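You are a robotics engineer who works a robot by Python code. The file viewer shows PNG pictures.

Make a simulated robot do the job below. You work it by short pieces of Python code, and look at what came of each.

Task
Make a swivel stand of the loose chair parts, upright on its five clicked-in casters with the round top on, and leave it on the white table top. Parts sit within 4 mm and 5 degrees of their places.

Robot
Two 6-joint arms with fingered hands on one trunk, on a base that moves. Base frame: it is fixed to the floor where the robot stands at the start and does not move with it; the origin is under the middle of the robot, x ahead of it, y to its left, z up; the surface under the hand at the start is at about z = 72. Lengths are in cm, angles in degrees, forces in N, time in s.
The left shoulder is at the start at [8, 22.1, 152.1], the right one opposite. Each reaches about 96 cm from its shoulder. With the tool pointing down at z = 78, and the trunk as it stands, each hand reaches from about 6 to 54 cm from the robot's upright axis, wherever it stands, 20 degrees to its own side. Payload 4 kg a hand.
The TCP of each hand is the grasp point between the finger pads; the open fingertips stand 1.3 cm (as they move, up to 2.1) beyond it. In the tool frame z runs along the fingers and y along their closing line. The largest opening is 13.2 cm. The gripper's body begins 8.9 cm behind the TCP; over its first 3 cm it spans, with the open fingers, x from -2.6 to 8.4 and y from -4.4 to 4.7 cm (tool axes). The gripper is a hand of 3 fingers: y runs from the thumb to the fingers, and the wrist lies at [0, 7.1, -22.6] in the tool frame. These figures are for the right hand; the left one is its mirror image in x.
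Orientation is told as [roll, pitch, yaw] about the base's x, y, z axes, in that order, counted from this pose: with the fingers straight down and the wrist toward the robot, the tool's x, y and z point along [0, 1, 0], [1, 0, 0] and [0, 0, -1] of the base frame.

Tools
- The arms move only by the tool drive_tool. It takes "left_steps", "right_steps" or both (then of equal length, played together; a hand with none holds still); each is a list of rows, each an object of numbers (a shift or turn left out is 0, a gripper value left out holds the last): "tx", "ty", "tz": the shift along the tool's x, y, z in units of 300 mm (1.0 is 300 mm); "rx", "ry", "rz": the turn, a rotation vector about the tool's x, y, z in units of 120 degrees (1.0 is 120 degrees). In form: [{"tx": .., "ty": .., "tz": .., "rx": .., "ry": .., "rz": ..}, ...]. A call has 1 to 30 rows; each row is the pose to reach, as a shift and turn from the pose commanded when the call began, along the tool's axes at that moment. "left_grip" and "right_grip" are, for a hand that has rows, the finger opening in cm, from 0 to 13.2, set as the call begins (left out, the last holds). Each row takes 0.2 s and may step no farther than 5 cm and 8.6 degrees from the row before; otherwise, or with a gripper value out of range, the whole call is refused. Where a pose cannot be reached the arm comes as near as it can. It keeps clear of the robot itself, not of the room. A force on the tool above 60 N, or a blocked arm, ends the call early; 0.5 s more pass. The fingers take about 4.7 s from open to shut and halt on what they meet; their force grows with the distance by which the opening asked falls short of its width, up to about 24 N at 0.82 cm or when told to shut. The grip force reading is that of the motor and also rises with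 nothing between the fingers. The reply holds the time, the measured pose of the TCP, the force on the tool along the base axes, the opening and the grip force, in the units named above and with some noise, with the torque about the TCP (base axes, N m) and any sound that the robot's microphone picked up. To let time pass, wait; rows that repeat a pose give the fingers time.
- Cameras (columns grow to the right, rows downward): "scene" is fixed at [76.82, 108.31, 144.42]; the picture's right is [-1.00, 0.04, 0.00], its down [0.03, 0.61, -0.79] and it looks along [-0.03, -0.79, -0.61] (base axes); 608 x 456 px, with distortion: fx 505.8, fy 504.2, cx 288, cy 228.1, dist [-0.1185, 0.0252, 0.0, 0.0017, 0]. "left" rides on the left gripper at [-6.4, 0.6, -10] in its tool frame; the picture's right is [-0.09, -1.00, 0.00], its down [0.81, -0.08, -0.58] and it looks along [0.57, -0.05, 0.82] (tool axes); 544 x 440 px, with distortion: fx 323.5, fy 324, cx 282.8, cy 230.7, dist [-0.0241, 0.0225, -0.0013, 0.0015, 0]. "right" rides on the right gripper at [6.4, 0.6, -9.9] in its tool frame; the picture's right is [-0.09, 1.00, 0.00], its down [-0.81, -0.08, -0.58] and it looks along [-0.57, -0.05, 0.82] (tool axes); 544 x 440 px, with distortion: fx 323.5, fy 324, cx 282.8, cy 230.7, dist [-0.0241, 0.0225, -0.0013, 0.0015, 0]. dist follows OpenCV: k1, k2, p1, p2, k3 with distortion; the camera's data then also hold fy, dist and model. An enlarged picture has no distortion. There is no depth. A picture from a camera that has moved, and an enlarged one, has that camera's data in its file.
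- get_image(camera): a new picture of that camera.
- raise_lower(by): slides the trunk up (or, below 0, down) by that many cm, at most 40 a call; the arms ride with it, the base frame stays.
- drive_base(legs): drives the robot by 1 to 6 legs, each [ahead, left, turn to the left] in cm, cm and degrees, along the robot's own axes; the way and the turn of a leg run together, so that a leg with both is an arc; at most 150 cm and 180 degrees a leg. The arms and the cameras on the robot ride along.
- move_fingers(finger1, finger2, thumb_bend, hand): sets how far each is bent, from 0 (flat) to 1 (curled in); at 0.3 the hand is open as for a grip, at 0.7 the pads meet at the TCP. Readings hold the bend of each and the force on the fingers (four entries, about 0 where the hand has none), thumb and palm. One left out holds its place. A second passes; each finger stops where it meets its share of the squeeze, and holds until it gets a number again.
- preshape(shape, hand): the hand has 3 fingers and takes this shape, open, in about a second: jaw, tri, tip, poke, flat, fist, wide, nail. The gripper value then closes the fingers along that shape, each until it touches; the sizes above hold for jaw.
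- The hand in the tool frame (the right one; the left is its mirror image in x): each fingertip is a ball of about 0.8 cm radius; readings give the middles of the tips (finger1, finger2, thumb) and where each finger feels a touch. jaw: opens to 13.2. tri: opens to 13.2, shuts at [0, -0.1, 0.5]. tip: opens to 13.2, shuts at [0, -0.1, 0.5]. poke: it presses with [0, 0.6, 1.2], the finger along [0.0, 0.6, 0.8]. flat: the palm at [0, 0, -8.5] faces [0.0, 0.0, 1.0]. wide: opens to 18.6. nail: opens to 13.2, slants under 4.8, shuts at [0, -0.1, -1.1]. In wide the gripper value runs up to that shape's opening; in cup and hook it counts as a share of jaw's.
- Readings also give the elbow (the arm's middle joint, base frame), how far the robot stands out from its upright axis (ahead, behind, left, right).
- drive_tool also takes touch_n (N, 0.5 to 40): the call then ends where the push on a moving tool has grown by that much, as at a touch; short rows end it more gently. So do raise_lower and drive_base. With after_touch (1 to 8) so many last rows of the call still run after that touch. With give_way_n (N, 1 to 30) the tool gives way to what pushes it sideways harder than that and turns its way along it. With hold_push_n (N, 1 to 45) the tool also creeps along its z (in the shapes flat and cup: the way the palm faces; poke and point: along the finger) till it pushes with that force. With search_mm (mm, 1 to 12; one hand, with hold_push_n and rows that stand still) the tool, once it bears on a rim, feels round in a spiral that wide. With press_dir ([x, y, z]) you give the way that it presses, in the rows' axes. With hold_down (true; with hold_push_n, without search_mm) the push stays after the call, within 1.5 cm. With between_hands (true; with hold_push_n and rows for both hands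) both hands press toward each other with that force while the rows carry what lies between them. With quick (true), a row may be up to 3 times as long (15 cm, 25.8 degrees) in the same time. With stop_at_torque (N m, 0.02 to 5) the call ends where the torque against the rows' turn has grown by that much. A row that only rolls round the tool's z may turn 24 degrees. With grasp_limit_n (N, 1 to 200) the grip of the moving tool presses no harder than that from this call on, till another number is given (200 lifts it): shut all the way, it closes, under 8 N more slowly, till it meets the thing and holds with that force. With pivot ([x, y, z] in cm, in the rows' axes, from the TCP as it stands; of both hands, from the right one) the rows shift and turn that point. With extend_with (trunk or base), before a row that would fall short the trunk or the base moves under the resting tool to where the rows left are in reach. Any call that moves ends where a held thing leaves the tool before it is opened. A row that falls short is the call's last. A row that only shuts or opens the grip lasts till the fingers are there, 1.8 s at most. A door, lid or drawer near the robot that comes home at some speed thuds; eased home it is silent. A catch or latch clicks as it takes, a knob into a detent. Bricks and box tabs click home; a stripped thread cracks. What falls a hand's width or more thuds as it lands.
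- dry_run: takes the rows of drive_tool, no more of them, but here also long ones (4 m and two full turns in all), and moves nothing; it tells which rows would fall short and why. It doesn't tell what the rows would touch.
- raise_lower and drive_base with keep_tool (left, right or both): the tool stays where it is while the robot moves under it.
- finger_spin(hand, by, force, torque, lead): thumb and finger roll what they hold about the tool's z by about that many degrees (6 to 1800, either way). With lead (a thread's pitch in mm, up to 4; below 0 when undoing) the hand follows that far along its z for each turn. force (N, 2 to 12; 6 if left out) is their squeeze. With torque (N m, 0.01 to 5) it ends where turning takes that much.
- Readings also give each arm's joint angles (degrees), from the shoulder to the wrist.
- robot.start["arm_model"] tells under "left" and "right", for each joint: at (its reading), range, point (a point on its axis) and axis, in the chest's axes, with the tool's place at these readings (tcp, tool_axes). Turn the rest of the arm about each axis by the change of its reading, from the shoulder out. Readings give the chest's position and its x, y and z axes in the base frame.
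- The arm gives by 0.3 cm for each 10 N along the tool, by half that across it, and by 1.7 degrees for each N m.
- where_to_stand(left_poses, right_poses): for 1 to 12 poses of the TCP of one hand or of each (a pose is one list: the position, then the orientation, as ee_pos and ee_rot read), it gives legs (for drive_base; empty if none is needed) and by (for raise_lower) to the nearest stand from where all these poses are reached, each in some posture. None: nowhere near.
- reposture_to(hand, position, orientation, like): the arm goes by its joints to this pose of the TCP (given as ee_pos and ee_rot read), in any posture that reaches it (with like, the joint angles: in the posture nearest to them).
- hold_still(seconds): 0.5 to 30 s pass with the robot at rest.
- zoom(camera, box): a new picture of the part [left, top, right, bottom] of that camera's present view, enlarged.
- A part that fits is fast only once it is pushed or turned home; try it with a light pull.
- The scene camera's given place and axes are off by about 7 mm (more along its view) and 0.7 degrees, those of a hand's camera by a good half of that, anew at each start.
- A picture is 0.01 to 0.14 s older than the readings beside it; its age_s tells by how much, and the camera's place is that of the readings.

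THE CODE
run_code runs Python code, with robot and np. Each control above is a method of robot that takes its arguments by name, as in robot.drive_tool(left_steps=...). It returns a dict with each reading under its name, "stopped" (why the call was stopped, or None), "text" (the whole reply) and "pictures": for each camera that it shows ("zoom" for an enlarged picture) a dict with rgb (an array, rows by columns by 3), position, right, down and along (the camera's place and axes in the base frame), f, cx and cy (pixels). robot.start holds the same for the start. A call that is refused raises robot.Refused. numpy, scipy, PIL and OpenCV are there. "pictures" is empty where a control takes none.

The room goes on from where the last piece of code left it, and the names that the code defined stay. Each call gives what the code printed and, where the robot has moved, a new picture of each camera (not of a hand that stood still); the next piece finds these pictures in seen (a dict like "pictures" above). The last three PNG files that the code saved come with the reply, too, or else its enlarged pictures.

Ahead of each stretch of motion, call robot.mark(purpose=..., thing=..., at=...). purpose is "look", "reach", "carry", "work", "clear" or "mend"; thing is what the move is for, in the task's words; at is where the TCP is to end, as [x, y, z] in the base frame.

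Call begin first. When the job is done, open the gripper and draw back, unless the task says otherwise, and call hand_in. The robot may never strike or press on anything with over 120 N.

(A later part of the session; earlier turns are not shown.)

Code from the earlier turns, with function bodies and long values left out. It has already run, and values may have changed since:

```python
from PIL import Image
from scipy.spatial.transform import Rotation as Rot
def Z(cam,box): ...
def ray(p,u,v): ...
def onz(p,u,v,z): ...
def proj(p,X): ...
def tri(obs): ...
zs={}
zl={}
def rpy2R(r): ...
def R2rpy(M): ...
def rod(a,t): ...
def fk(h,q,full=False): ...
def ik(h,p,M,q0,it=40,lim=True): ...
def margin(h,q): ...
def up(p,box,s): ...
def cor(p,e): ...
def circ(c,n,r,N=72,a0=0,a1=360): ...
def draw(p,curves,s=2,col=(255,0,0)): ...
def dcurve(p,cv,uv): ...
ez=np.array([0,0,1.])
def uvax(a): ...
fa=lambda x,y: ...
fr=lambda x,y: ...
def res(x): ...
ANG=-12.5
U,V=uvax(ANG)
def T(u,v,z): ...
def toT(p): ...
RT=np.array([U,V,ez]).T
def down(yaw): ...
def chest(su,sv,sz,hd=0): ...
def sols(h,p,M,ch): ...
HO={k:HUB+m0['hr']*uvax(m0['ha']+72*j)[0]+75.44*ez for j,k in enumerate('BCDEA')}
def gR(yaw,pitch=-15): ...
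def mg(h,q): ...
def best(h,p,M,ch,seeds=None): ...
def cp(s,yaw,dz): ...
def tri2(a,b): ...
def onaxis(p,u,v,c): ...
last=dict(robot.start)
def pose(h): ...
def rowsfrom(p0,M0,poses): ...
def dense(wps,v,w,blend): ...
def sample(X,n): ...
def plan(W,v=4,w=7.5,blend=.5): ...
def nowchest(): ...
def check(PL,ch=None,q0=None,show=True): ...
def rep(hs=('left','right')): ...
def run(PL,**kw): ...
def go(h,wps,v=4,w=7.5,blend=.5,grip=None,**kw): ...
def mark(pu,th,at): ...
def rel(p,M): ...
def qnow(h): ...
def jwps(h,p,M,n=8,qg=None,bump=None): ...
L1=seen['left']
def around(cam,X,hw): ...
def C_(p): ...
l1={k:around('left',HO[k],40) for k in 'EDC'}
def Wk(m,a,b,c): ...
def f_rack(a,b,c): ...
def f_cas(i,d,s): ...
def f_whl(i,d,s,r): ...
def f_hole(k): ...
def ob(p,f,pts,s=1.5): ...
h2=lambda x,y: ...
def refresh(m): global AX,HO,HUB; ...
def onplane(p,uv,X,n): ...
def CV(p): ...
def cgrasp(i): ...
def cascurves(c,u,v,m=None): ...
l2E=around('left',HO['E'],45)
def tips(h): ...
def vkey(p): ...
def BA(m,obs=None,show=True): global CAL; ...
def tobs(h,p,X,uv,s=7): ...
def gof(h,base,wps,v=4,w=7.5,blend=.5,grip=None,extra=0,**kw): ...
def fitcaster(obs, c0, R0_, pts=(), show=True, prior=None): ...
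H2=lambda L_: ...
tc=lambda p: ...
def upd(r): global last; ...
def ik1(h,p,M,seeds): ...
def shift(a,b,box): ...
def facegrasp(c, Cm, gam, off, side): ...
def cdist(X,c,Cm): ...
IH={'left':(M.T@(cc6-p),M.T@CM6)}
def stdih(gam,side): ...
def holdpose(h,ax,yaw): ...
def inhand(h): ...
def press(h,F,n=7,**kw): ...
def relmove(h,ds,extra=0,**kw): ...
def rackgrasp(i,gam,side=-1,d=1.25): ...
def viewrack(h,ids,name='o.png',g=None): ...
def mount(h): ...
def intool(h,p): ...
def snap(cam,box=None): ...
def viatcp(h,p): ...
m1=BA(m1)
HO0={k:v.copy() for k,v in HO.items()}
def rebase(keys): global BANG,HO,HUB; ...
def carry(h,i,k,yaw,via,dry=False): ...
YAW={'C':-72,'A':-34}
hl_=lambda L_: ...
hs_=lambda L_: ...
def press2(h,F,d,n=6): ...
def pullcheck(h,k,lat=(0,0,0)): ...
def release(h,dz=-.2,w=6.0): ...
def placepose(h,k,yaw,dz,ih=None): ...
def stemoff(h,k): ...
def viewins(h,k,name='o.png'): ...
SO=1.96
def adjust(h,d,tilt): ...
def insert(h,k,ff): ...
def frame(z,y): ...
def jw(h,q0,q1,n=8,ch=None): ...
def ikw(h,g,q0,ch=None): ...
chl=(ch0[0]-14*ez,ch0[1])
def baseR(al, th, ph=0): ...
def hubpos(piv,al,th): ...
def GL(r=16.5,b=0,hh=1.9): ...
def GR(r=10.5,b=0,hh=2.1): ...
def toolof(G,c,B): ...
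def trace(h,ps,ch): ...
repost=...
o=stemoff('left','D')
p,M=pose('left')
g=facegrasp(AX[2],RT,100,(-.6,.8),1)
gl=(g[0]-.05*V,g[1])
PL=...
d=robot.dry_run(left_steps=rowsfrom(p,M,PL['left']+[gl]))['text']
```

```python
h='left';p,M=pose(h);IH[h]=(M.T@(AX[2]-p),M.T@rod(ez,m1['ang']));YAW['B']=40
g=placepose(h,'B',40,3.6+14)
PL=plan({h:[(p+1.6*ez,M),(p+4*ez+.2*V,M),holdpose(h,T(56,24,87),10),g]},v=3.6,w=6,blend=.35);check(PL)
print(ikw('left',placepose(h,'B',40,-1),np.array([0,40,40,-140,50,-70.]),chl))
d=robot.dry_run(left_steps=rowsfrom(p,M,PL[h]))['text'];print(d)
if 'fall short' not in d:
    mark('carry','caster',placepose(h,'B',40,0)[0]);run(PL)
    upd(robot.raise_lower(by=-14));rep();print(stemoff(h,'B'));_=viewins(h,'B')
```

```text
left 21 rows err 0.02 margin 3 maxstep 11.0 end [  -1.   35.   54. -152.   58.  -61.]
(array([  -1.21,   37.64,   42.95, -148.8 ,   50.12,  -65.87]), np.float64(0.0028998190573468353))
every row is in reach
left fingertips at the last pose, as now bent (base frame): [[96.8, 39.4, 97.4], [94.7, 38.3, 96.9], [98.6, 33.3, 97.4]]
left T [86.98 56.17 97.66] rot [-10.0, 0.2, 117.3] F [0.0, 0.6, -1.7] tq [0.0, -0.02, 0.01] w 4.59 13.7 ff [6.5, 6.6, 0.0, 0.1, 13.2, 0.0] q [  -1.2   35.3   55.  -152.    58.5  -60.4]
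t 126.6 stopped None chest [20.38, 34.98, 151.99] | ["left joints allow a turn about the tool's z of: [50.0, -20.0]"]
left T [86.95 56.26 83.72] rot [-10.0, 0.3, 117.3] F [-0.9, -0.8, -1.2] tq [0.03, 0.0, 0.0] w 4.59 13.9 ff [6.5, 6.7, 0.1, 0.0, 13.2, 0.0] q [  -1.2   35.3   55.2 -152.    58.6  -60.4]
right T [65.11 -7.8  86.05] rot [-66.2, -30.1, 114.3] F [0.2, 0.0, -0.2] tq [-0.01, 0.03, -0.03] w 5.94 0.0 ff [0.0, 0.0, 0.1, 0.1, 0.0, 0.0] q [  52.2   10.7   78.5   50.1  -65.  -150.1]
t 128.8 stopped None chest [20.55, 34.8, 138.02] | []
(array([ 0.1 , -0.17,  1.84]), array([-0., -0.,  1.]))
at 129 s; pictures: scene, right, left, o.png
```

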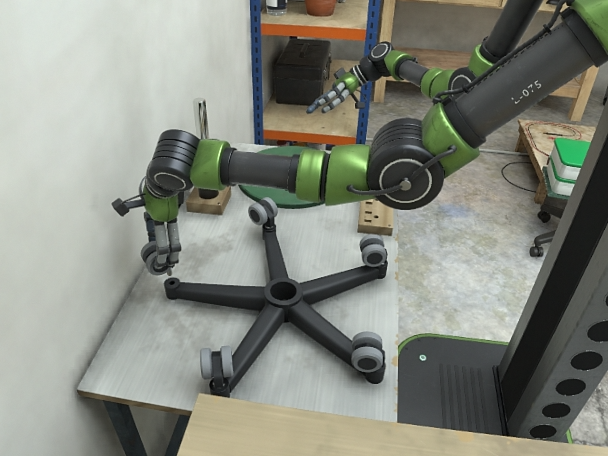

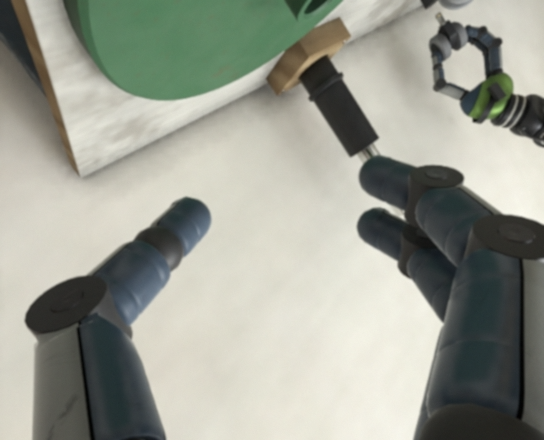

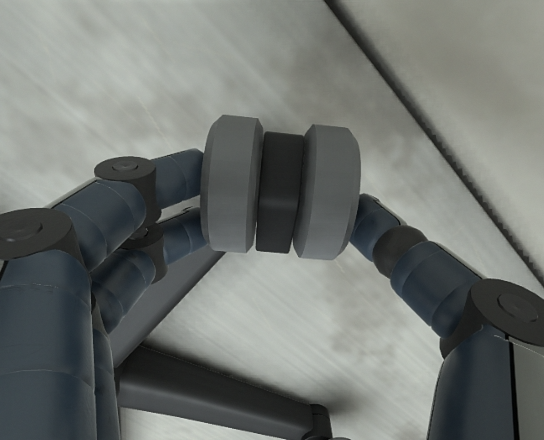

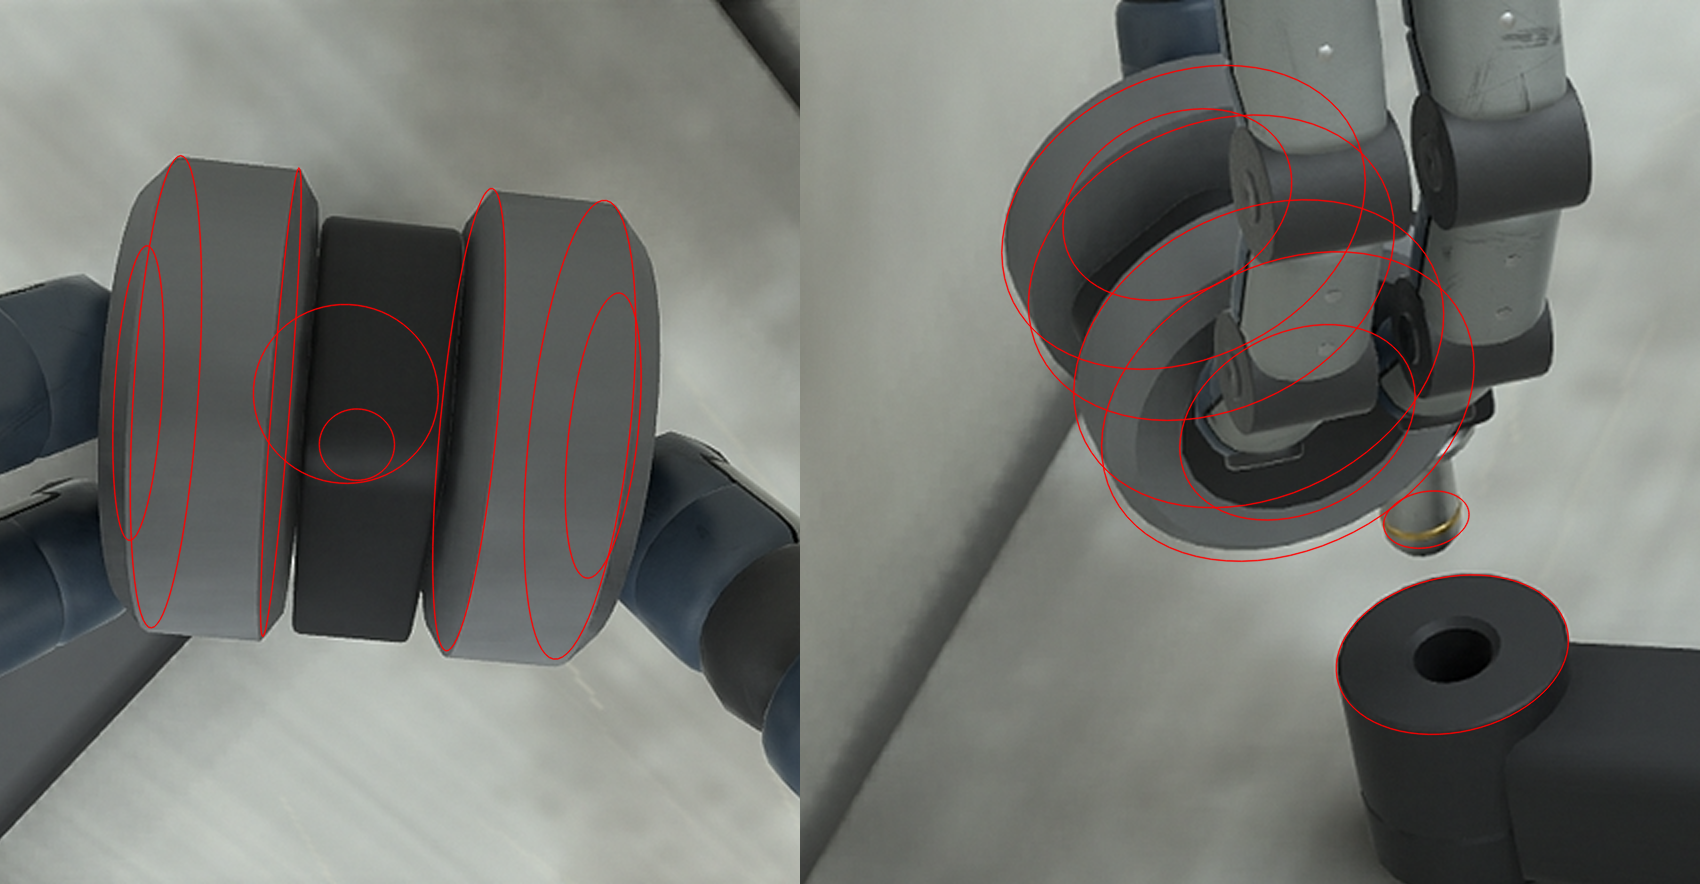

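```python
adjust('left',.13*ez,-.7)
def insert(h,k,ff):
    g1=placepose(h,k,YAW[k],2.6);g2=placepose(h,k,YAW[k],0.25)
    mark('work','caster',g2[0]);go(h,[g1,g2],v=.45,w=1.5,blend=.3,touch_n=8,grasp_limit_n=200);o=stemoff(h,k);print(o)
    if o[0][2]<-1.4:
        press2(h,26,ff,7);print(stemoff(h,k));return 'snap' in last['text']
    return False
if insert('left','B',-.5*U):pullcheck('left','B',.45*U+.1*ez)
_=viewins('left','B')
```

```text
left T [86.73 56.47 80.1 ] rot [-9.3, 0.1, 117.8] F [0.3, 2.3, 0.4] tq [0.12, 0.07, -0.02] w 4.53 23.8 ff [11.8, 12.1, 0.0, 0.1, 21.6, 0.0] q [  -1.    37.1   45.8 -149.4   52.5  -64.3]
t 131.2 stopped None chest [20.51, 34.84, 138.02] | ["left joints allow a turn about the tool's z of: [30.0, -20.0]"]
(array([-0.14,  0.04, -1.66]), array([ 0., -0.,  1.]))
left T [86.81 56.41 79.42] rot [-10.1, 0.7, 117.8] F [-0.6, 1.5, 20.8] tq [0.19, -0.05, -0.09] w 4.63 24.3 ff [14.7, 13.3, 0.0, 0.0, 25.8, 0.1] q [  -1.1   37.3   43.7 -148.5   50.1  -66. ]
t 132.9 stopped None chest [20.03, 34.91, 137.99] | ["left joints allow a turn about the tool's z of: [20.0, -20.0]", 'heard: snap']
(array([ 0.05, -0.02, -2.36]), array([-0.02, -0.  ,  1.  ]))
left T [86.75 56.34 79.44] rot [-9.1, 0.3, 117.8] F [-2.3, 1.1, -3.0] tq [-0.01, 0.03, -0.06] w 4.6 24.1 ff [11.8, 13.3, 0.1, 0.0, 22.7, 0.1] q [  -1.    37.4   44.5 -148.8   51.6  -65.1]
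t 134.2 stopped None chest [20.45, 34.95, 138.09] | ["left joints allow a turn about the tool's z of: [30.0, -20.0]"]
at 134 s; pictures: scene, left, o.png
```

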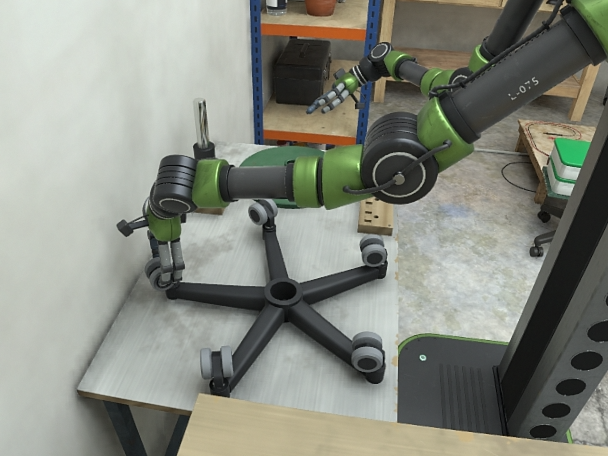

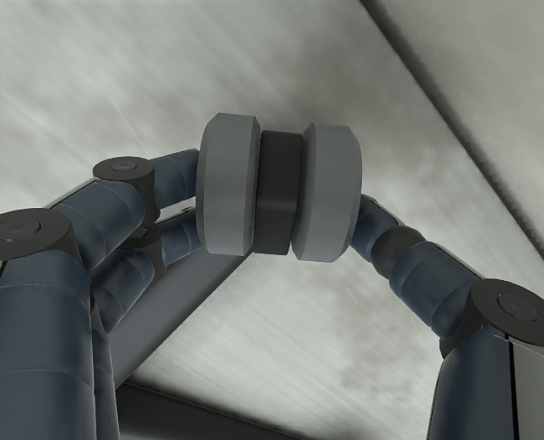

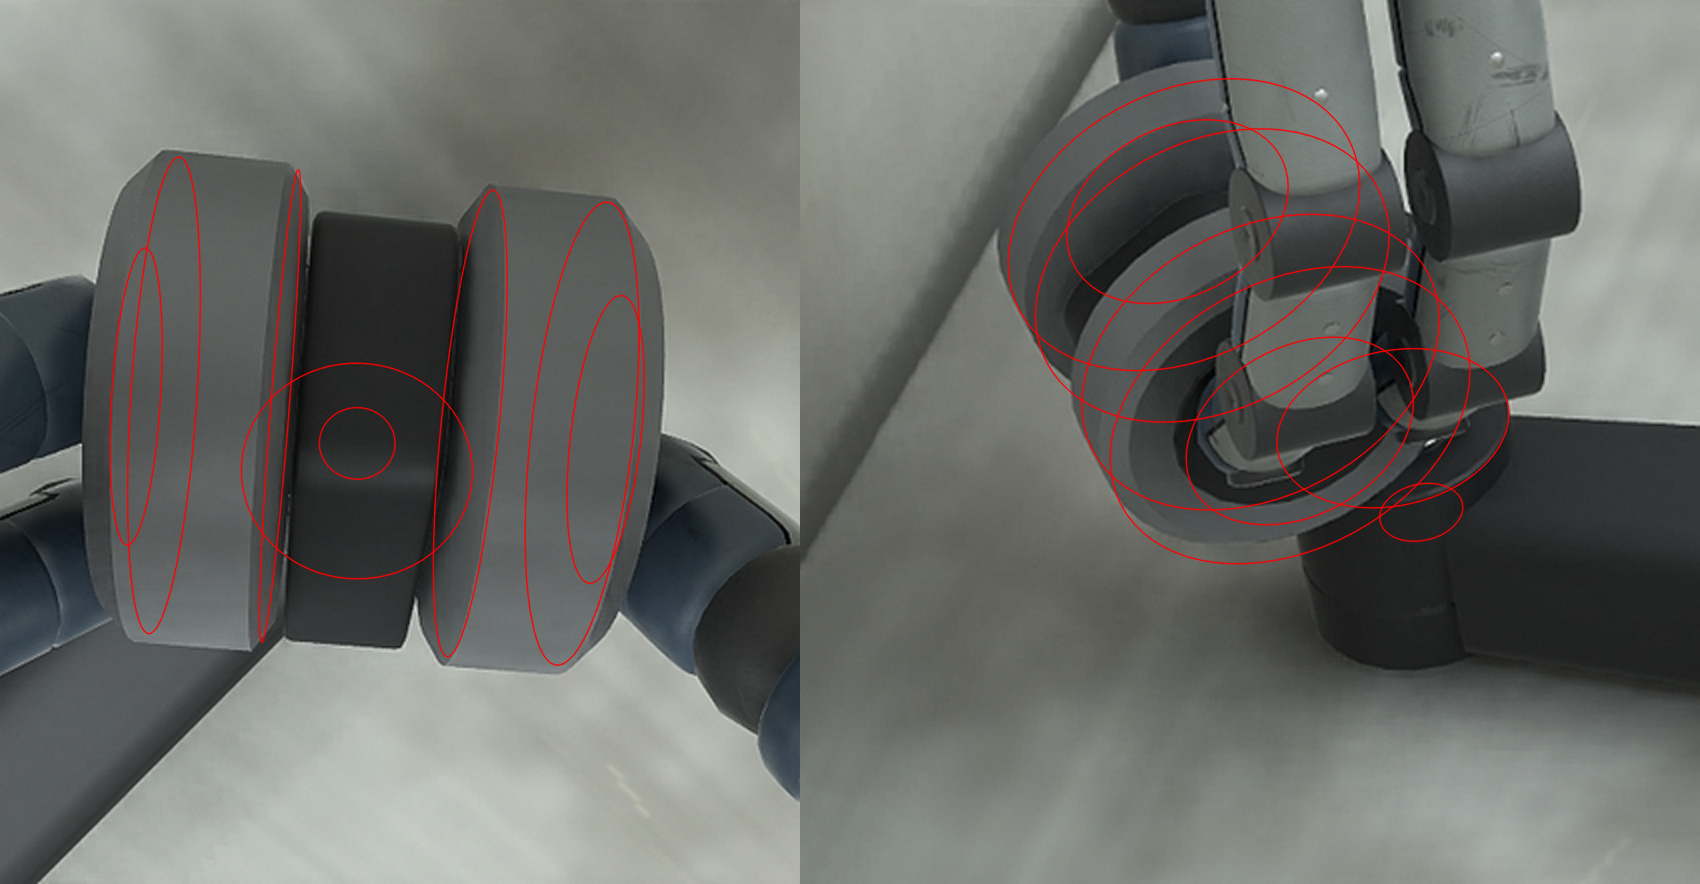

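```python
relmove('left',[.25*ez-.05*U,.45*ez-.1*U],extra=2)
if last['left_force'][2]<-5:release('left',-.5,6.4)
def armpt(k,r,t,z,H=None):
    H=H or HO0;e=(H[k]-H['hub'])*[1,1,0];e/=np.linalg.norm(e);return H['hub']*[1,1,0]+r*e+t*np.cross(ez,e)+(72+z)*ez
def armsec(k,r,w,z0,z1,H=None,rc=.6):
    pts=[]
    for cx,cz,a in ((w-rc,z1-rc,0),(-w+rc,z1-rc,90),(-w+rc,z0+rc,180),(w-rc,z0+rc,270)):
        pts+=[armpt(k,r,cx+rc*np.cos(np.radians(b)),cz+rc*np.sin(np.radians(b)),H) for b in np.linspace(a,a+90,6)]
    return np.array(pts+pts[:1])
def armcv(k,H=None):return [armsec(k,r,np.interp(r,[3,21.3],[1.85,1.3]),np.interp(r,[3,21.3],[.2,.1]),np.interp(r,[3,21.3],[4.3,2.6]),H) for r in (4,8,12,16,21.3)]
L1['cam']='left'
Image.fromarray(np.vstack([np.hstack([draw(CV(l1['E']),armcv('E'),1),draw(CV(l1['hub']),armcv('E')+armcv('A'),1),draw(CV(zl['A']),armcv('A'),1)]),np.hstack([draw(CV(l2E),armcv('E'),1),draw(CV(zl['hub']),armcv('A')+armcv('E'),1),draw(CV(zs['hub']),armcv('C')+armcv('D'),1)[:442,:544]])])).save('p.png')
```

```text
left T [86.84 56.61 79.86] rot [-9.1, 0.4, 117.8] F [-1.2, 0.7, -7.7] tq [-0.06, -0.02, -0.02] w 4.58 23.7 ff [11.0, 11.6, 0.0, 0.0, 22.7, 0.0] q [  -0.9   36.8   45.9 -149.    52.4  -64.5]
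t 135.1 stopped None chest [20.55, 34.9, 138.08] | ["left joints allow a turn about the tool's z of: [30.0, -20.0]"]
left T [86.75 56.37 79.68] rot [-9.2, 0.4, 117.8] F [0.5, -0.4, 0.6] tq [0.01, -0.01, -0.01] w 6.3 0.0 ff [0.1, 0.0, 0.0, 0.0, 0.0, 0.1] q [  -0.9   36.9   45.4 -149.    51.8  -64.8]
t 136.2 stopped None chest [20.39, 34.92, 138.08] | ["left joints allow a turn about the tool's z of: [30.0, -20.0]"]
at 136 s; pictures: scene, left, p.png
```

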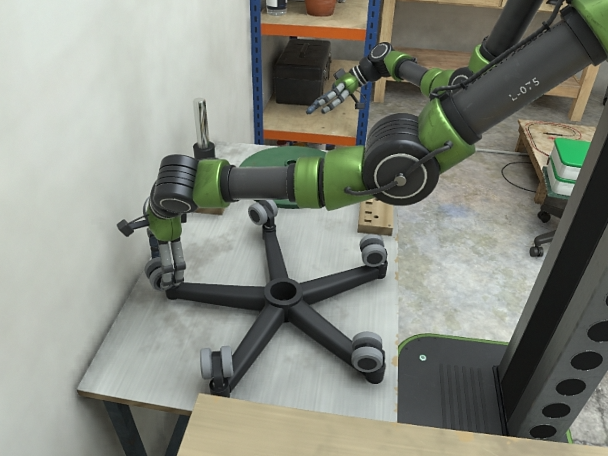

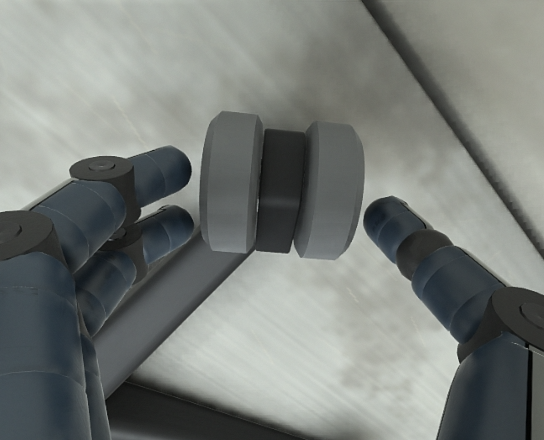

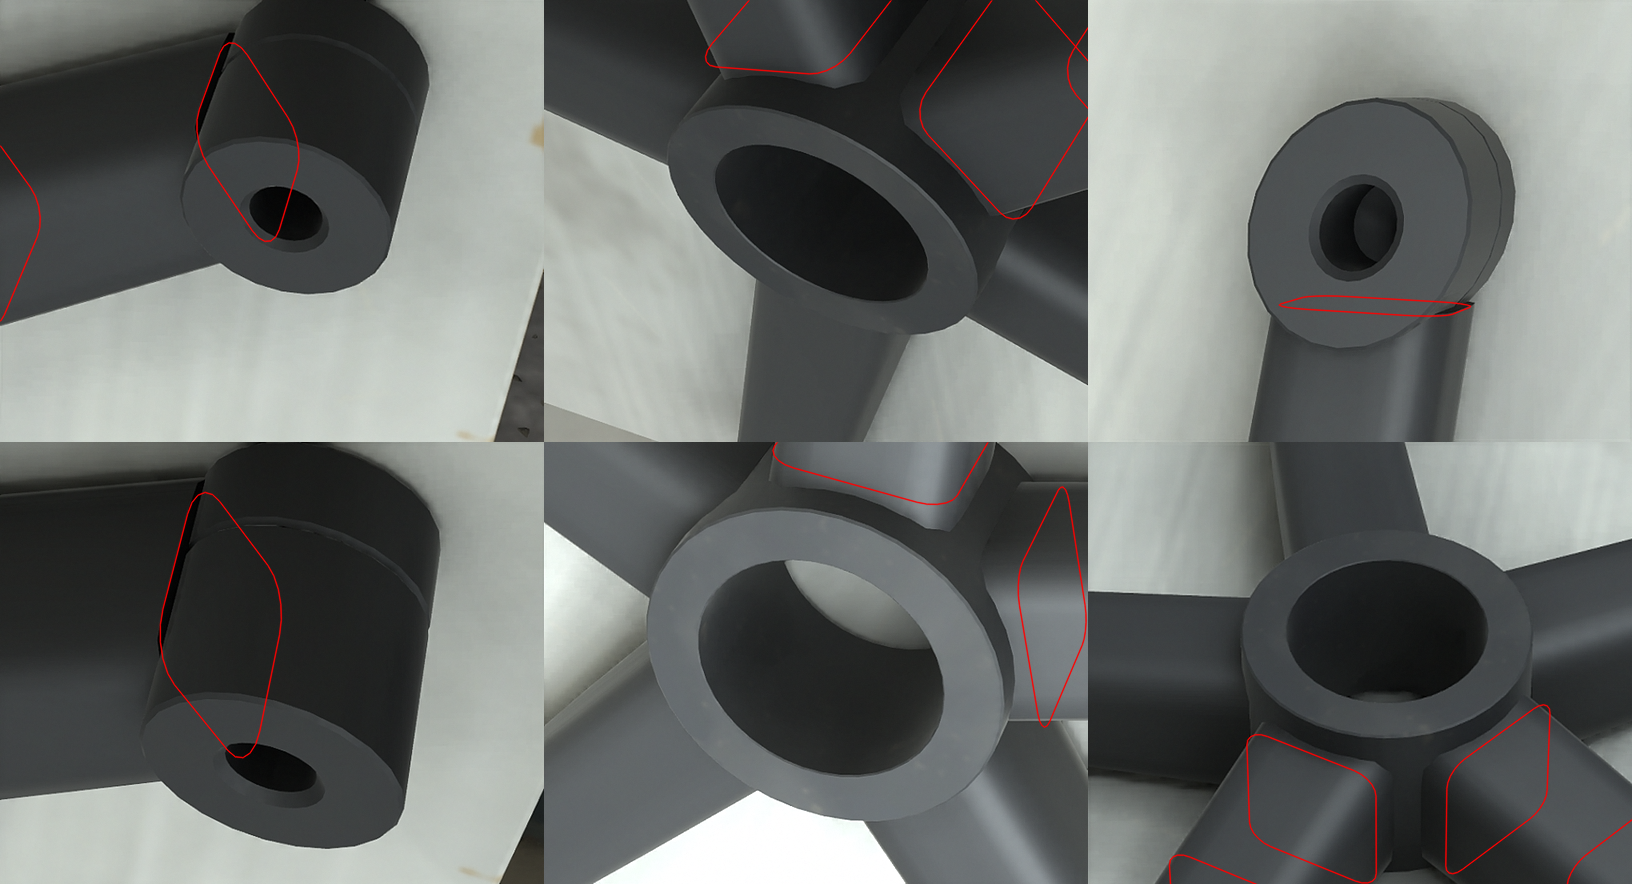

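```python
def baseframe():
    e=(HO['A']-HO['hub'])*[1,1,0];e/=np.linalg.norm(e);return HO['hub']*[1,1,0]+72*ez,np.array([e,np.cross(ez,e),ez]).T
bc,bB=baseframe();G_L=GL(17.2,0,1.45);gA=toolof(G_L,bc,bB)
p,M=pose('left');g1=(T(76,52,87),rod(ez,12)@M);q1,e=ikw('left',g1,qnow('left'));print(q1,e)
pre=(gA[0]+11*ez-1.0*bB[:,0],gA[1]);q2,e=ikw('left',pre,np.array([-29,15,72,-32,-62,-124.]));print(q2,e)
for a,A in jw('left',q1,q2):print(toT(a),toT(A[:,2]),'cam',toT(a+A@[-8.4,0,-10]))
```

```text
[  -8.28   17.01   89.83 -164.     67.7   -33.33] 1.4868720923005947
[ -28.67   15.1    89.64  -28.91  -76.91 -133.17] 0.0001366206355898205
[75.81 50.88 87.07] [ 0.1   0.08 -0.99] cam [80.   56.67 98.  ]
[81.16 42.99 91.62] [ 0.41 -0.17 -0.9 ] cam [ 82.72  50.73 102.02]
[84.83 38.13 98.08] [ 0.64 -0.33 -0.69] cam [ 83.5   47.92 106.61]
[ 87.2   37.29 103.67] [ 0.8  -0.35 -0.49] cam [ 83.01  48.16 109.58]
[ 88.39  39.51 105.79] [ 0.89 -0.23 -0.4 ] cam [ 81.6   50.   109.59]
[ 87.91  42.48 103.3 ] [ 0.87 -0.09 -0.48] cam [ 79.24  51.61 106.74]
[84.78 43.92 97.18] [ 0.72  0.01 -0.69] cam [ 75.71  51.79 102.32]
[78.22 42.85 90.04] [ 0.42  0.03 -0.91] cam [71.07 50.36 97.98]
[68.49 40.03 84.95] [ 0. -0. -1.] cam [65.82 47.99 94.95]
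at 136 s; pictures: none, as the robot has not moved
```

```python
g1=(T(70,50,86.5),M)
mark('reach','chair base',gA[0])
go('left',[(p-3*M[:,2],M),(p-5.5*M[:,2]-1*U,M),g1],v=3.6,blend=.3)
print(max(toT(a)[0] for a,_ in jw('left',qnow('left'),q2)))
repost('left',pre,q2)
rebase(['hub']) if False else None
l=snap('left');cv=armcv('A',HO)+[circ(HO['hub'],ez,3.5),circ(HO['hub'],ez,2.55)]
for k in 'ABCDE':
    W=rod(ez,ANG+YAW[k]);cv+=cascurves(HO[k]+W@[SO,0,3.3],W[:,0],W[:,1])[:4]
s=snap('scene',[135,185,415,410])
Image.fromarray(np.hstack([draw(C_(l),cv),draw(C_(s),cv)[:884]])).save('o.png')
```

```text
left T [69.95 50.04 86.4 ] rot [-9.3, 0.4, 117.9] F [1.5, 0.2, -0.1] tq [-0.01, 0.03, -0.01] w 6.33 0.0 ff [0.0, 0.1, 0.0, 0.1, 0.0, 0.0] q [  -9.9    8.3  100.  -160.4   71.7  -43. ]
t 138.3 stopped None chest [20.46, 34.94, 138.09] | ["left joints allow a turn about the tool's z of: [70.0, 0.0]"]
85.89289264194957
left T [68.4  39.94 84.96] rot [-0.2, 0.1, -174.2] F [-0.3, 0.4, -1.0] tq [0.03, 0.0, -0.06] w 6.35 0.1 ff [0.0, 0.1, 0.0, 0.0, 0.0, 0.0] q [ -28.8   14.8   89.6  -29.2  -76.6 -133. ]
t 142.7 stopped None chest [20.47, 34.9, 138.08] | []
Traceback (most recent call last):
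  File "code79", line 12, in <module>
    Image.fromarray(np.hstack([draw(C_(l),cv),draw(C_(s),cv)[:884]])).save('o.png')
                    ~~~~~~~~~^^^^^^^^^^^^^^^^^^^^^^^^^^^^^^^^^^^^^^^
ValueError: all the input array dimensions except for the concatenation axis must match exactly, but along dimension 0, the array at index 0 has size 880 and the array at index 1 has size 884
at 143 s; pictures: scene, left, 278_zoom.png
```

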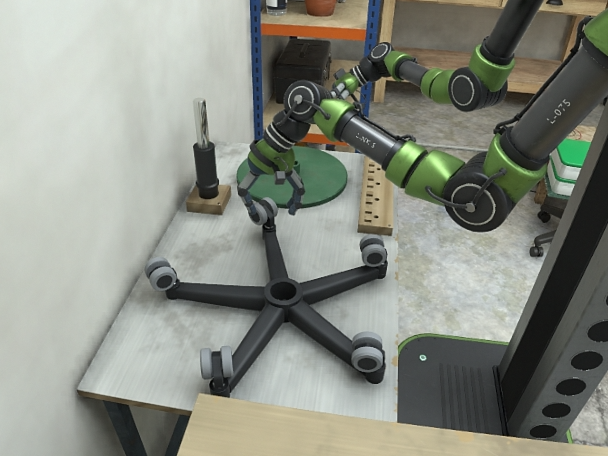

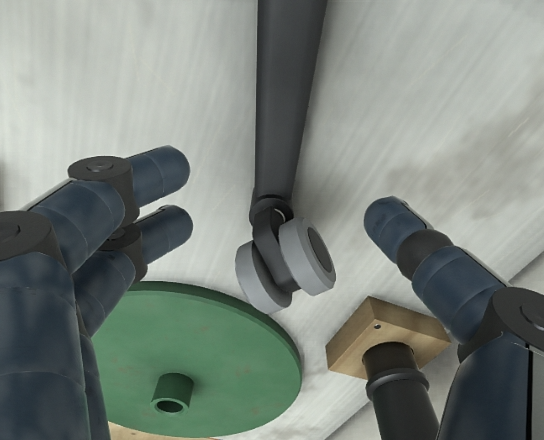

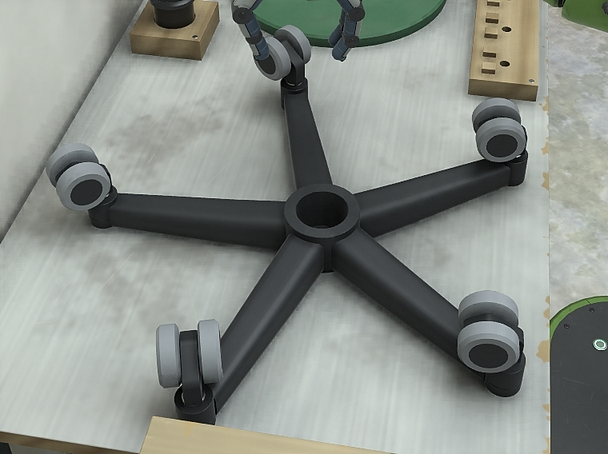

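View /workdir/runs/start0/o.png

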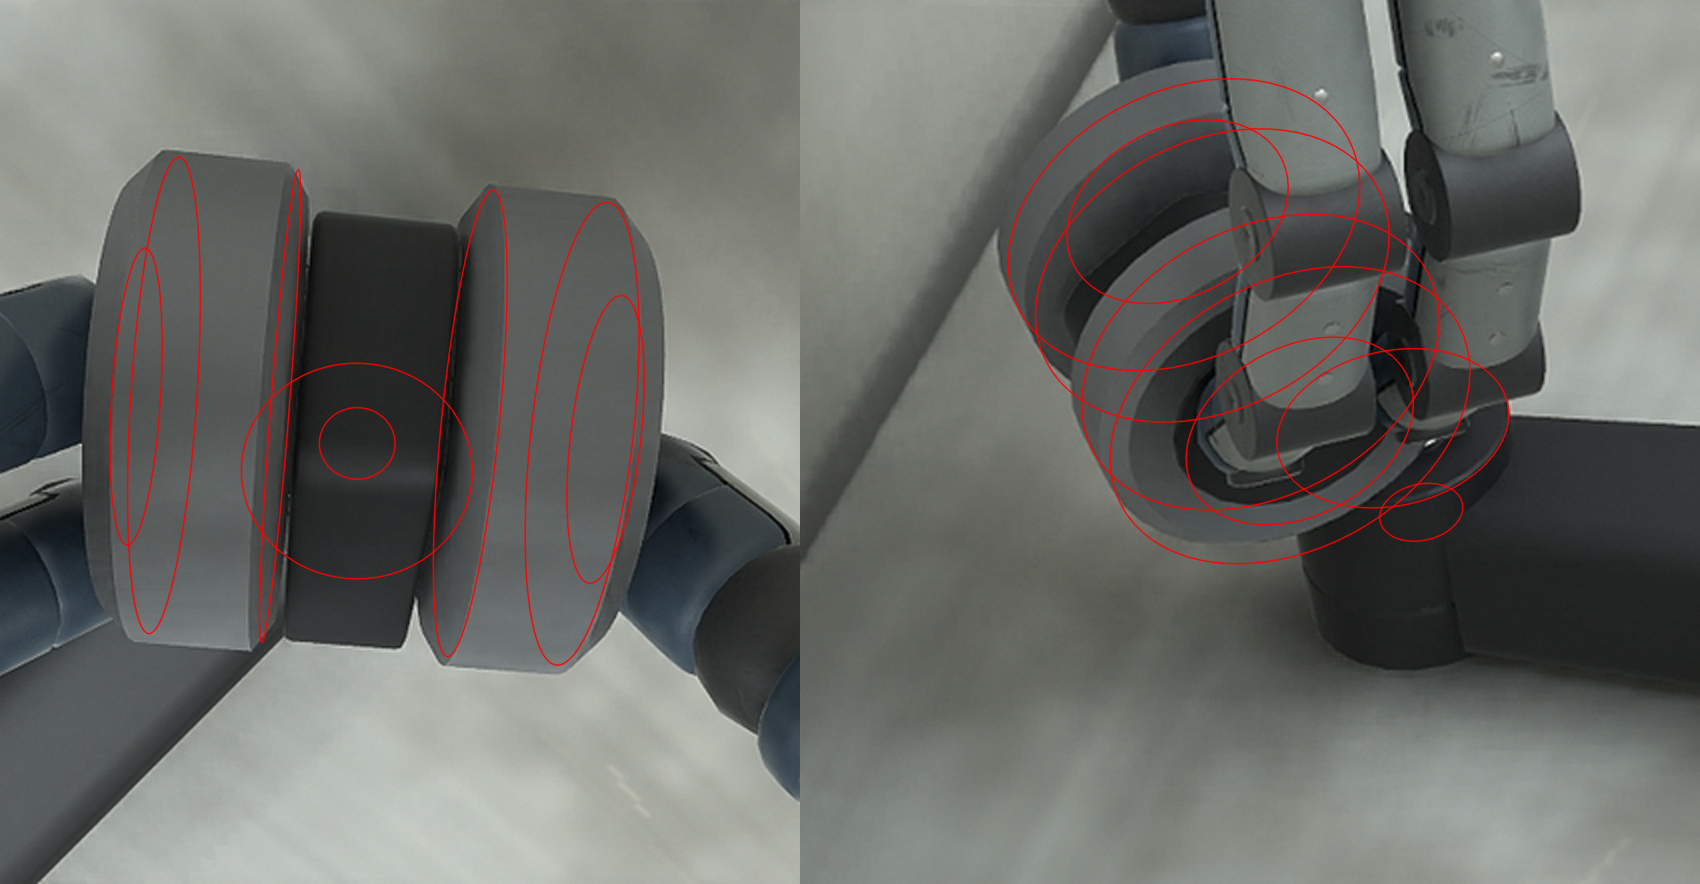

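```python
def show(ims,name='o.png',scale=1):
    hh=min(i.shape[0] for i in ims);im=Image.fromarray(np.hstack([i[:hh] for i in ims]))
    w=min(int(im.width*scale),1990);im.resize((w,int(im.height*w/im.width)),Image.LANCZOS).save(name) if w!=im.width else im.save(name)
show([draw(C_(l),cv)[:,250:850],draw(C_(s),cv)])
lcol=snap('left',[305,285,475,423]);lsock=snap('left',[125,350,225,431]);ldisc3=snap('left',[85,260,307,440])
show([lcol['rgb'],lsock['rgb'],ldisc3['rgb']],'p.png')
```

```text
at 143 s; pictures: o.png, p.png
```

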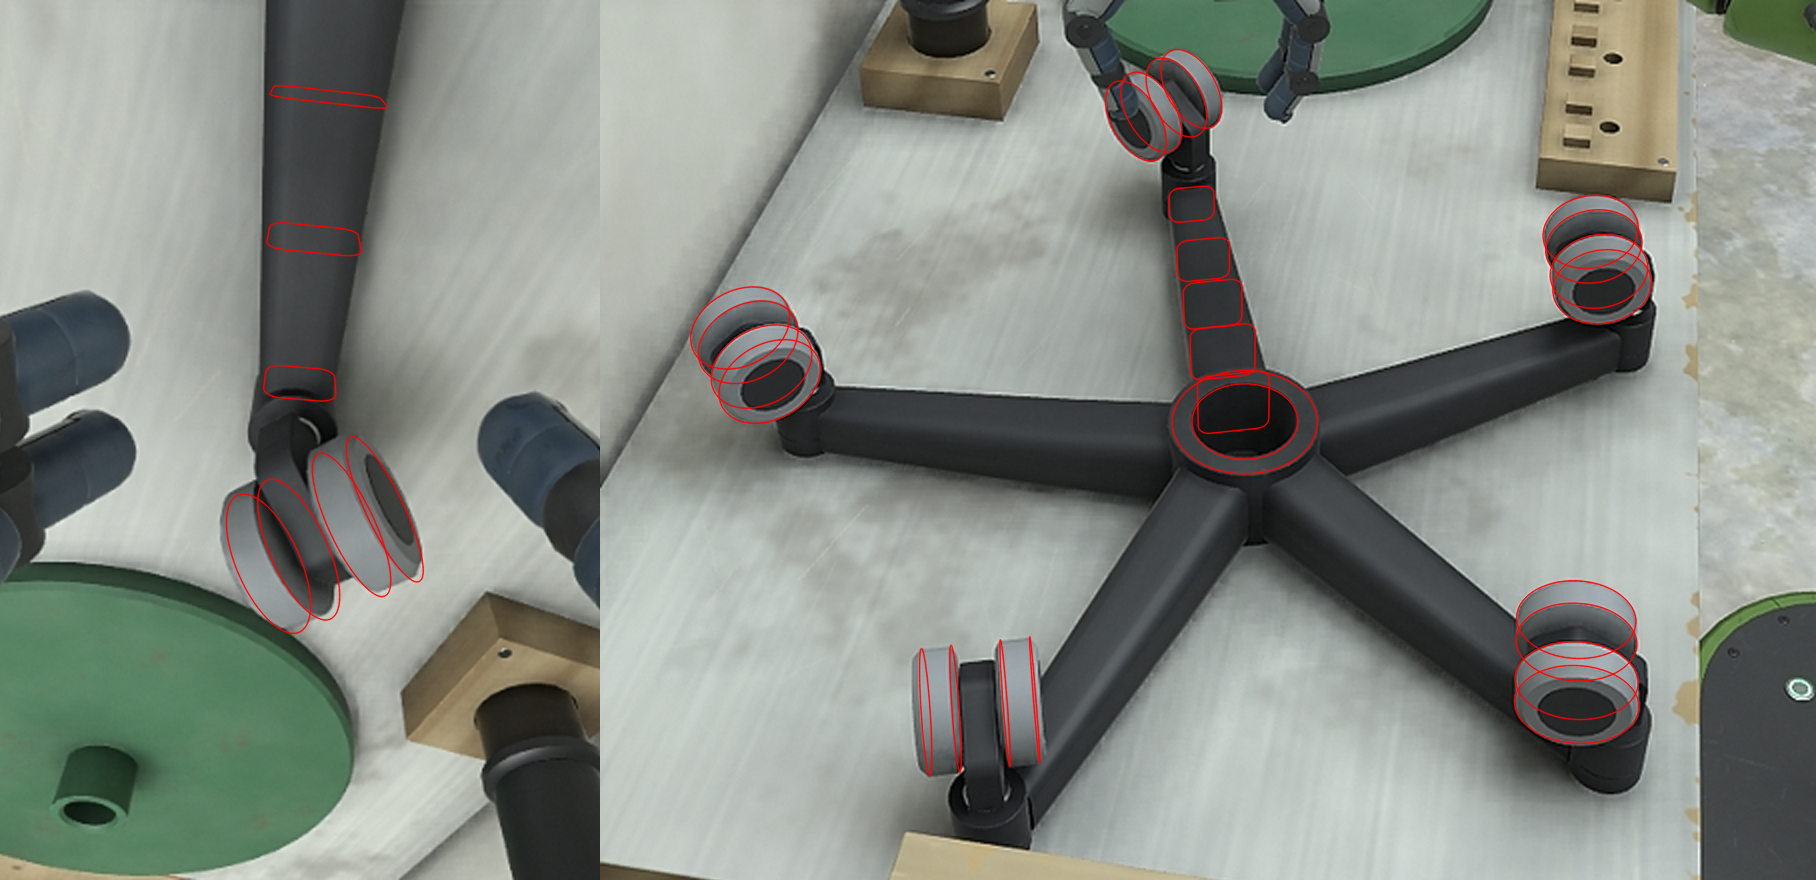

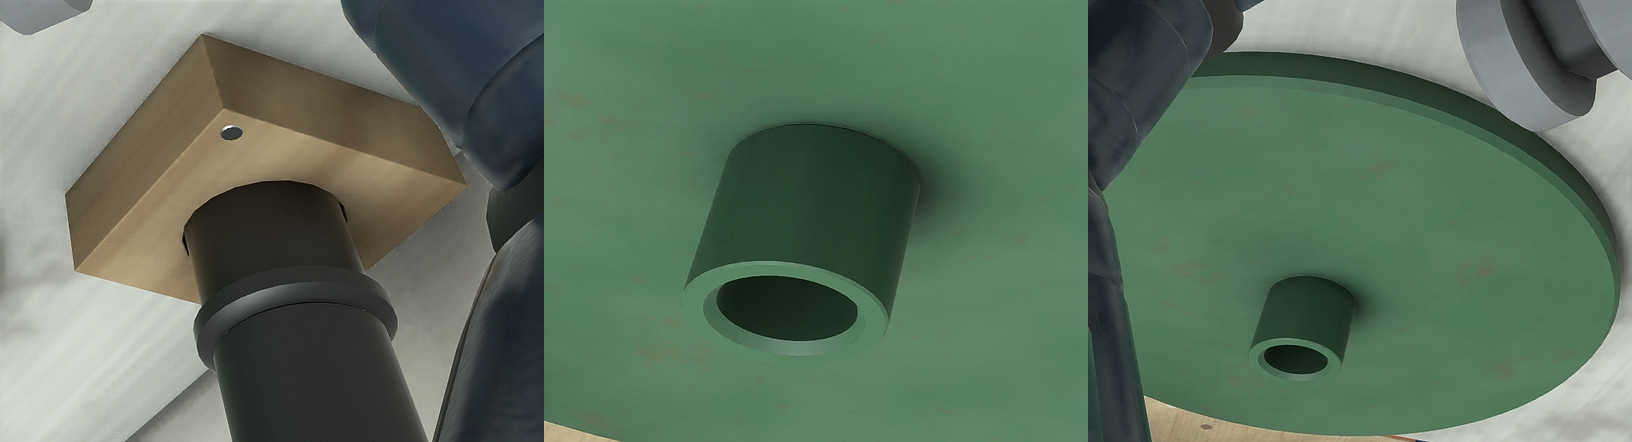

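```python
gA=(gA[0]-.05*U,gA[1])
go('left',[(gA[0]+4*ez,gA[1]),gA],v=2.4,grip=4.4)
upd(robot.drive_tool(left_steps=[{}],left_grip=0,grasp_limit_n=200));rep('left');print(last['left_fingertips'],last.get('left_touch'))
def bodycurves(yaws):
    out={}
    for k in 'ABCDE':
        o=bB.T@(HO[k]-bc);W=bB.T@rod(ez,ANG+yaws[k]);c=o+W@[SO,0,3.25]
        out[k]=[circ(o,ez,1.6),circ(o*[1,1,0],ez,1.6)]+[circ(c+d*W[:,1],W[:,1],r) for d,r in ((2.2,2.5),(-2.2,2.5),(2.55,2.15),(-2.55,2.15))]
    out['hub']=[circ([0,0,z],ez,r) for z in (0,4.87) for r in (3.55,2.55)]
    return out
BC=bodycurves(YAW);BP={k:np.vstack(v) for k,v in BC.items()}
from scipy.optimize import brentq
PIV=np.array([-18.2,0,0])
def basepose(pu,pv,al,th):
    low=lambda B,k:(BP[k]@B[2]).min()
    ph=brentq(lambda f:low(baseR(al,th,f),'C')-low(baseR(al,th,f),'D'),-12,12);B=baseR(al,th,ph)
    c=T(pu,pv,0)-B@PIV;c[2]=72-low(B,'C');return c,B,ph
AL0=np.degrees(np.arctan2(-bB[1,0],-bB[0,0]))-ANG;pv0=toT(bc+bB@PIV);print(AL0,pv0)
from scipy.interpolate import PchipInterpolator as PC
ks=[0,.2,.45,.75,1]
F1=PC(ks,np.array([[pv0[0],pv0[1],AL0,0],[59.5,67.5,105,18],[61.5,57,96,44],[64,44,85,70],[65.5,36.5,78,84]]))
colxy=T(88.3,22.4,0)
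for s in np.linspace(0,1,11):
    c,B,ph=basepose(*F1(s));X=np.vstack(list(BP.values()))@B.T+c;Xt=X@RT
    print(round(s,1),F1(s),round(ph,1),'tcp',toT(toolof(G_L,c,B)[0]),'u',Xt[:,0].min().round(1),Xt[:,0].max().round(1),'vmax',Xt[:,1].max().round(1),'col',np.linalg.norm((X-colxy)[X[:,2]<102][:,:2],axis=1).min().round(1))
```

```text
left T [68.82 39.26 73.91] rot [0.3, -0.1, -173.9] F [0.0, 0.2, 0.0] tq [-0.01, 0.02, -0.01] w 4.39 0.1 ff [0.1, 0.0, 0.0, 0.0, 0.0, 0.0] q [ -29.3   16.4   69.   -33.   -60.4 -121.8]
t 144.5 stopped None chest [20.47, 34.9, 138.08] | ["left joints allow a turn about the tool's z of: [30.0, -100.0]"]
left T [68.71 39.18 73.91] rot [0.1, -0.3, -174.0] F [-1.8, 0.0, 1.0] tq [0.02, 0.08, 0.01] w 2.57 23.8 ff [11.9, 11.7, 0.1, 0.0, 22.3, 0.0] q [ -29.3   16.5   68.8  -32.9  -60.4 -121.8]
t 146.7 stopped None chest [20.48, 34.89, 138.08] | ["left joints allow a turn about the tool's z of: [30.0, -100.0]"]
[[-1.2, 1.92, 0.53], [1.22, 1.87, 0.52], [0.04, -2.09, 0.29]] [[-1.26, 1.44, 0.52], [1.17, 1.45, 0.36], [-0.08, -1.53, 0.3]]
108.53104107303471 [57.56 72.64 72.  ]
0.0 [ 57.56  72.64 108.53   0.  ] 0.0 tcp [68.81 39.08 73.95] u 43.5 90.6 vmax 78.4 col 17.0
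0.1 [ 58.57  70.4  107.11   8.69] -0.0 tcp [68.78 37.24 79.51] u 43.7 90.9 vmax 76.4 col 16.5
0.2 [ 59.5  67.5 105.   18. ] -0.0 tcp [68.06 35.56 85.28] u 43.2 90.7 vmax 74.0 col 16.9
0.3 [ 60.33  63.69 101.86  28.34] -0.0 tcp [66.54 34.1  91.26] u 42.1 90.1 vmax 70.6 col 18.4
0.4 [61.1  59.2  97.91 39.03] -0.0 tcp [64.72 33.18 96.79] u 40.8 89.3 vmax 66.3 col 19.4
0.5 [61.92 54.8  94.14 48.75] -0.0 tcp [ 63.5   32.98 101.07] u 40.0 89.0 vmax 62.0 col 16.8
0.6 [62.8  50.22 90.32 58.02] -0.0 tcp [ 62.89  33.13 104.38] u 39.9 89.1 vmax 58.7 col 14.3
0.7 [63.63 45.89 86.66 66.39] -0.0 tcp [ 62.91  33.52 106.64] u 40.1 89.6 vmax 55.5 col 12.0
0.8 [64.34 42.28 83.45 73.28] -0.0 tcp [ 63.39  34.02 107.96] u 40.7 90.4 vmax 52.6 col 10.1
0.9 [64.96 39.16 80.57 79.18] -0.0 tcp [ 64.19  34.49 108.67] u 41.5 91.2 vmax 50.0 col 8.4
1.0 [65.5 36.5 78.  84. ] 0.6 tcp [ 65.49  34.7  109.09] u 42.8 92.3 vmax 47.8 col 6.7
at 147 s; pictures: scene, left
```

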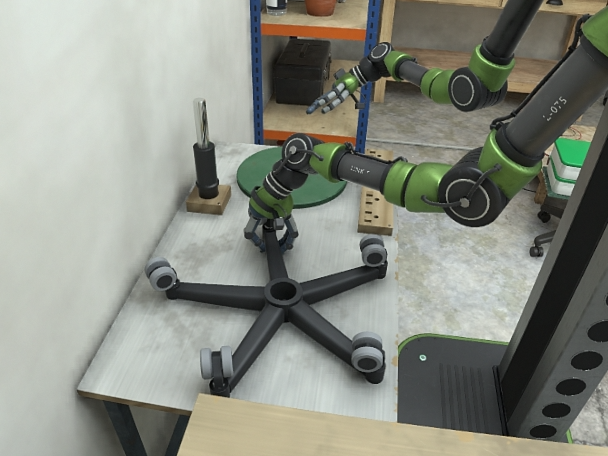

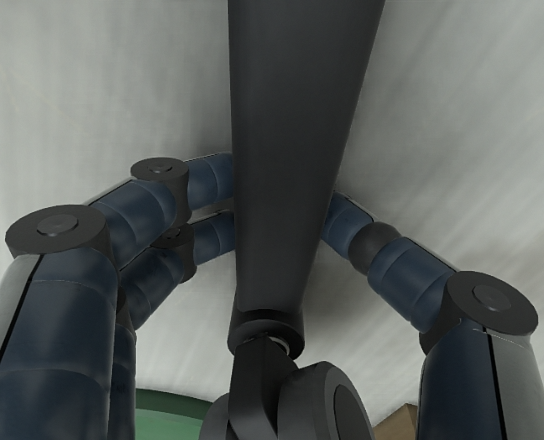

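```python
F1=PC(ks,np.array([[pv0[0],pv0[1],AL0,0],[59.2,67.5,108,18],[62.5,57,106,44],[65.2,44,92,70],[65.5,36.5,78,83]]))
p,M=pose('left');G_L=(bB.T@(p+.08*U-bc),bB.T@M)
def seg(F,G,s0,s1,n,ff0=0,ff1=0,quickff=False):
    k=np.arange(n)+.5;vel=np.minimum(1,np.minimum(k+.3,n-k+.3)/2.5);t=np.r_[0,np.cumsum(vel)/vel.sum()];out=[]
    for i,x in enumerate(t):
        c,B,_=basepose(*F(s0+x*(s1-s0)));a,A=toolof(G,c,B);out.append((a+ez*(ff0+(ff1-ff0)*(min(1,i/2) if quickff else x)),A))
    return out
def runseg(h,ps,**kw):
    check({h:ps[1:]});rows=rowsfrom(*ps[0],ps[1:]);d=robot.dry_run(**{h+'_steps':rows})['text']
    if 'fall short' in d:print(d);return
    upd(robot.drive_tool(**{h+'_steps':rows},**kw));rep(h);print(last[h+'_fingertips'],last.get(h+'_touch'));p,M=pose(h);print('off',toT(p-ps[-1][0]),toT(np.degrees(Rot.from_matrix(M@ps[-1][1].T).as_rotvec())))
def basefrom(h,G):
    p,M=pose(h);B=M@G[1].T;return p-B@G[0],B
def viewbase(c,B,cams=(),box=(110,90,450,400)):
    cv=[x@B.T+c for v in BC.values() for x in v];s=snap('scene',box)
    show([draw(C_(s),cv)]+[draw(C_(snap(k)),cv) for k in cams]);return s
all_=seg(F1,G_L,0,1,28,0,.5);print(robot.dry_run(left_steps=rowsfrom(*all_[0],all_[1:]))['text'])
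ps=seg(F1,G_L,0,.45,14,0,.5,True);mark('carry','chair base',all_[-1][0]);runseg('left',ps)
_=viewbase(*basefrom('left',G_L))
```

```text
every row is in reach
left fingertips at the last pose, as now bent (base frame): [[69.0, 19.6, 108.2], [69.0, 19.3, 110.5], [72.8, 18.0, 109.4]]
left 14 rows err 0.01 margin 34 maxstep 5.0 end [ -20.    8.  113.    4.  -65. -127.]
left T [69.19 33.84 99.55] rot [44.0, -0.3, -176.6] F [0.3, 1.5, -10.1] tq [-0.03, 0.06, -0.01] w 2.57 24.4 ff [11.4, 10.9, 0.1, 0.0, 22.3, 0.1] q [ -19.7    7.9  113.3    3.8  -64.8 -127.3]
t 149.9 stopped None chest [20.45, 34.92, 138.02] | ["left joints allow a turn about the tool's z of: [30.0, -70.0]"]
[[-1.2, 1.92, 0.53], [1.22, 1.87, 0.52], [0.04, -2.09, 0.29]] [[-1.23, 1.56, 0.46], [1.04, 1.3, 0.45], [-0.01, -1.52, 0.28]]
off [ 0.04 -0.04  0.07] [0.07 0.13 0.13]
at 150 s; pictures: scene, left, o.png
```

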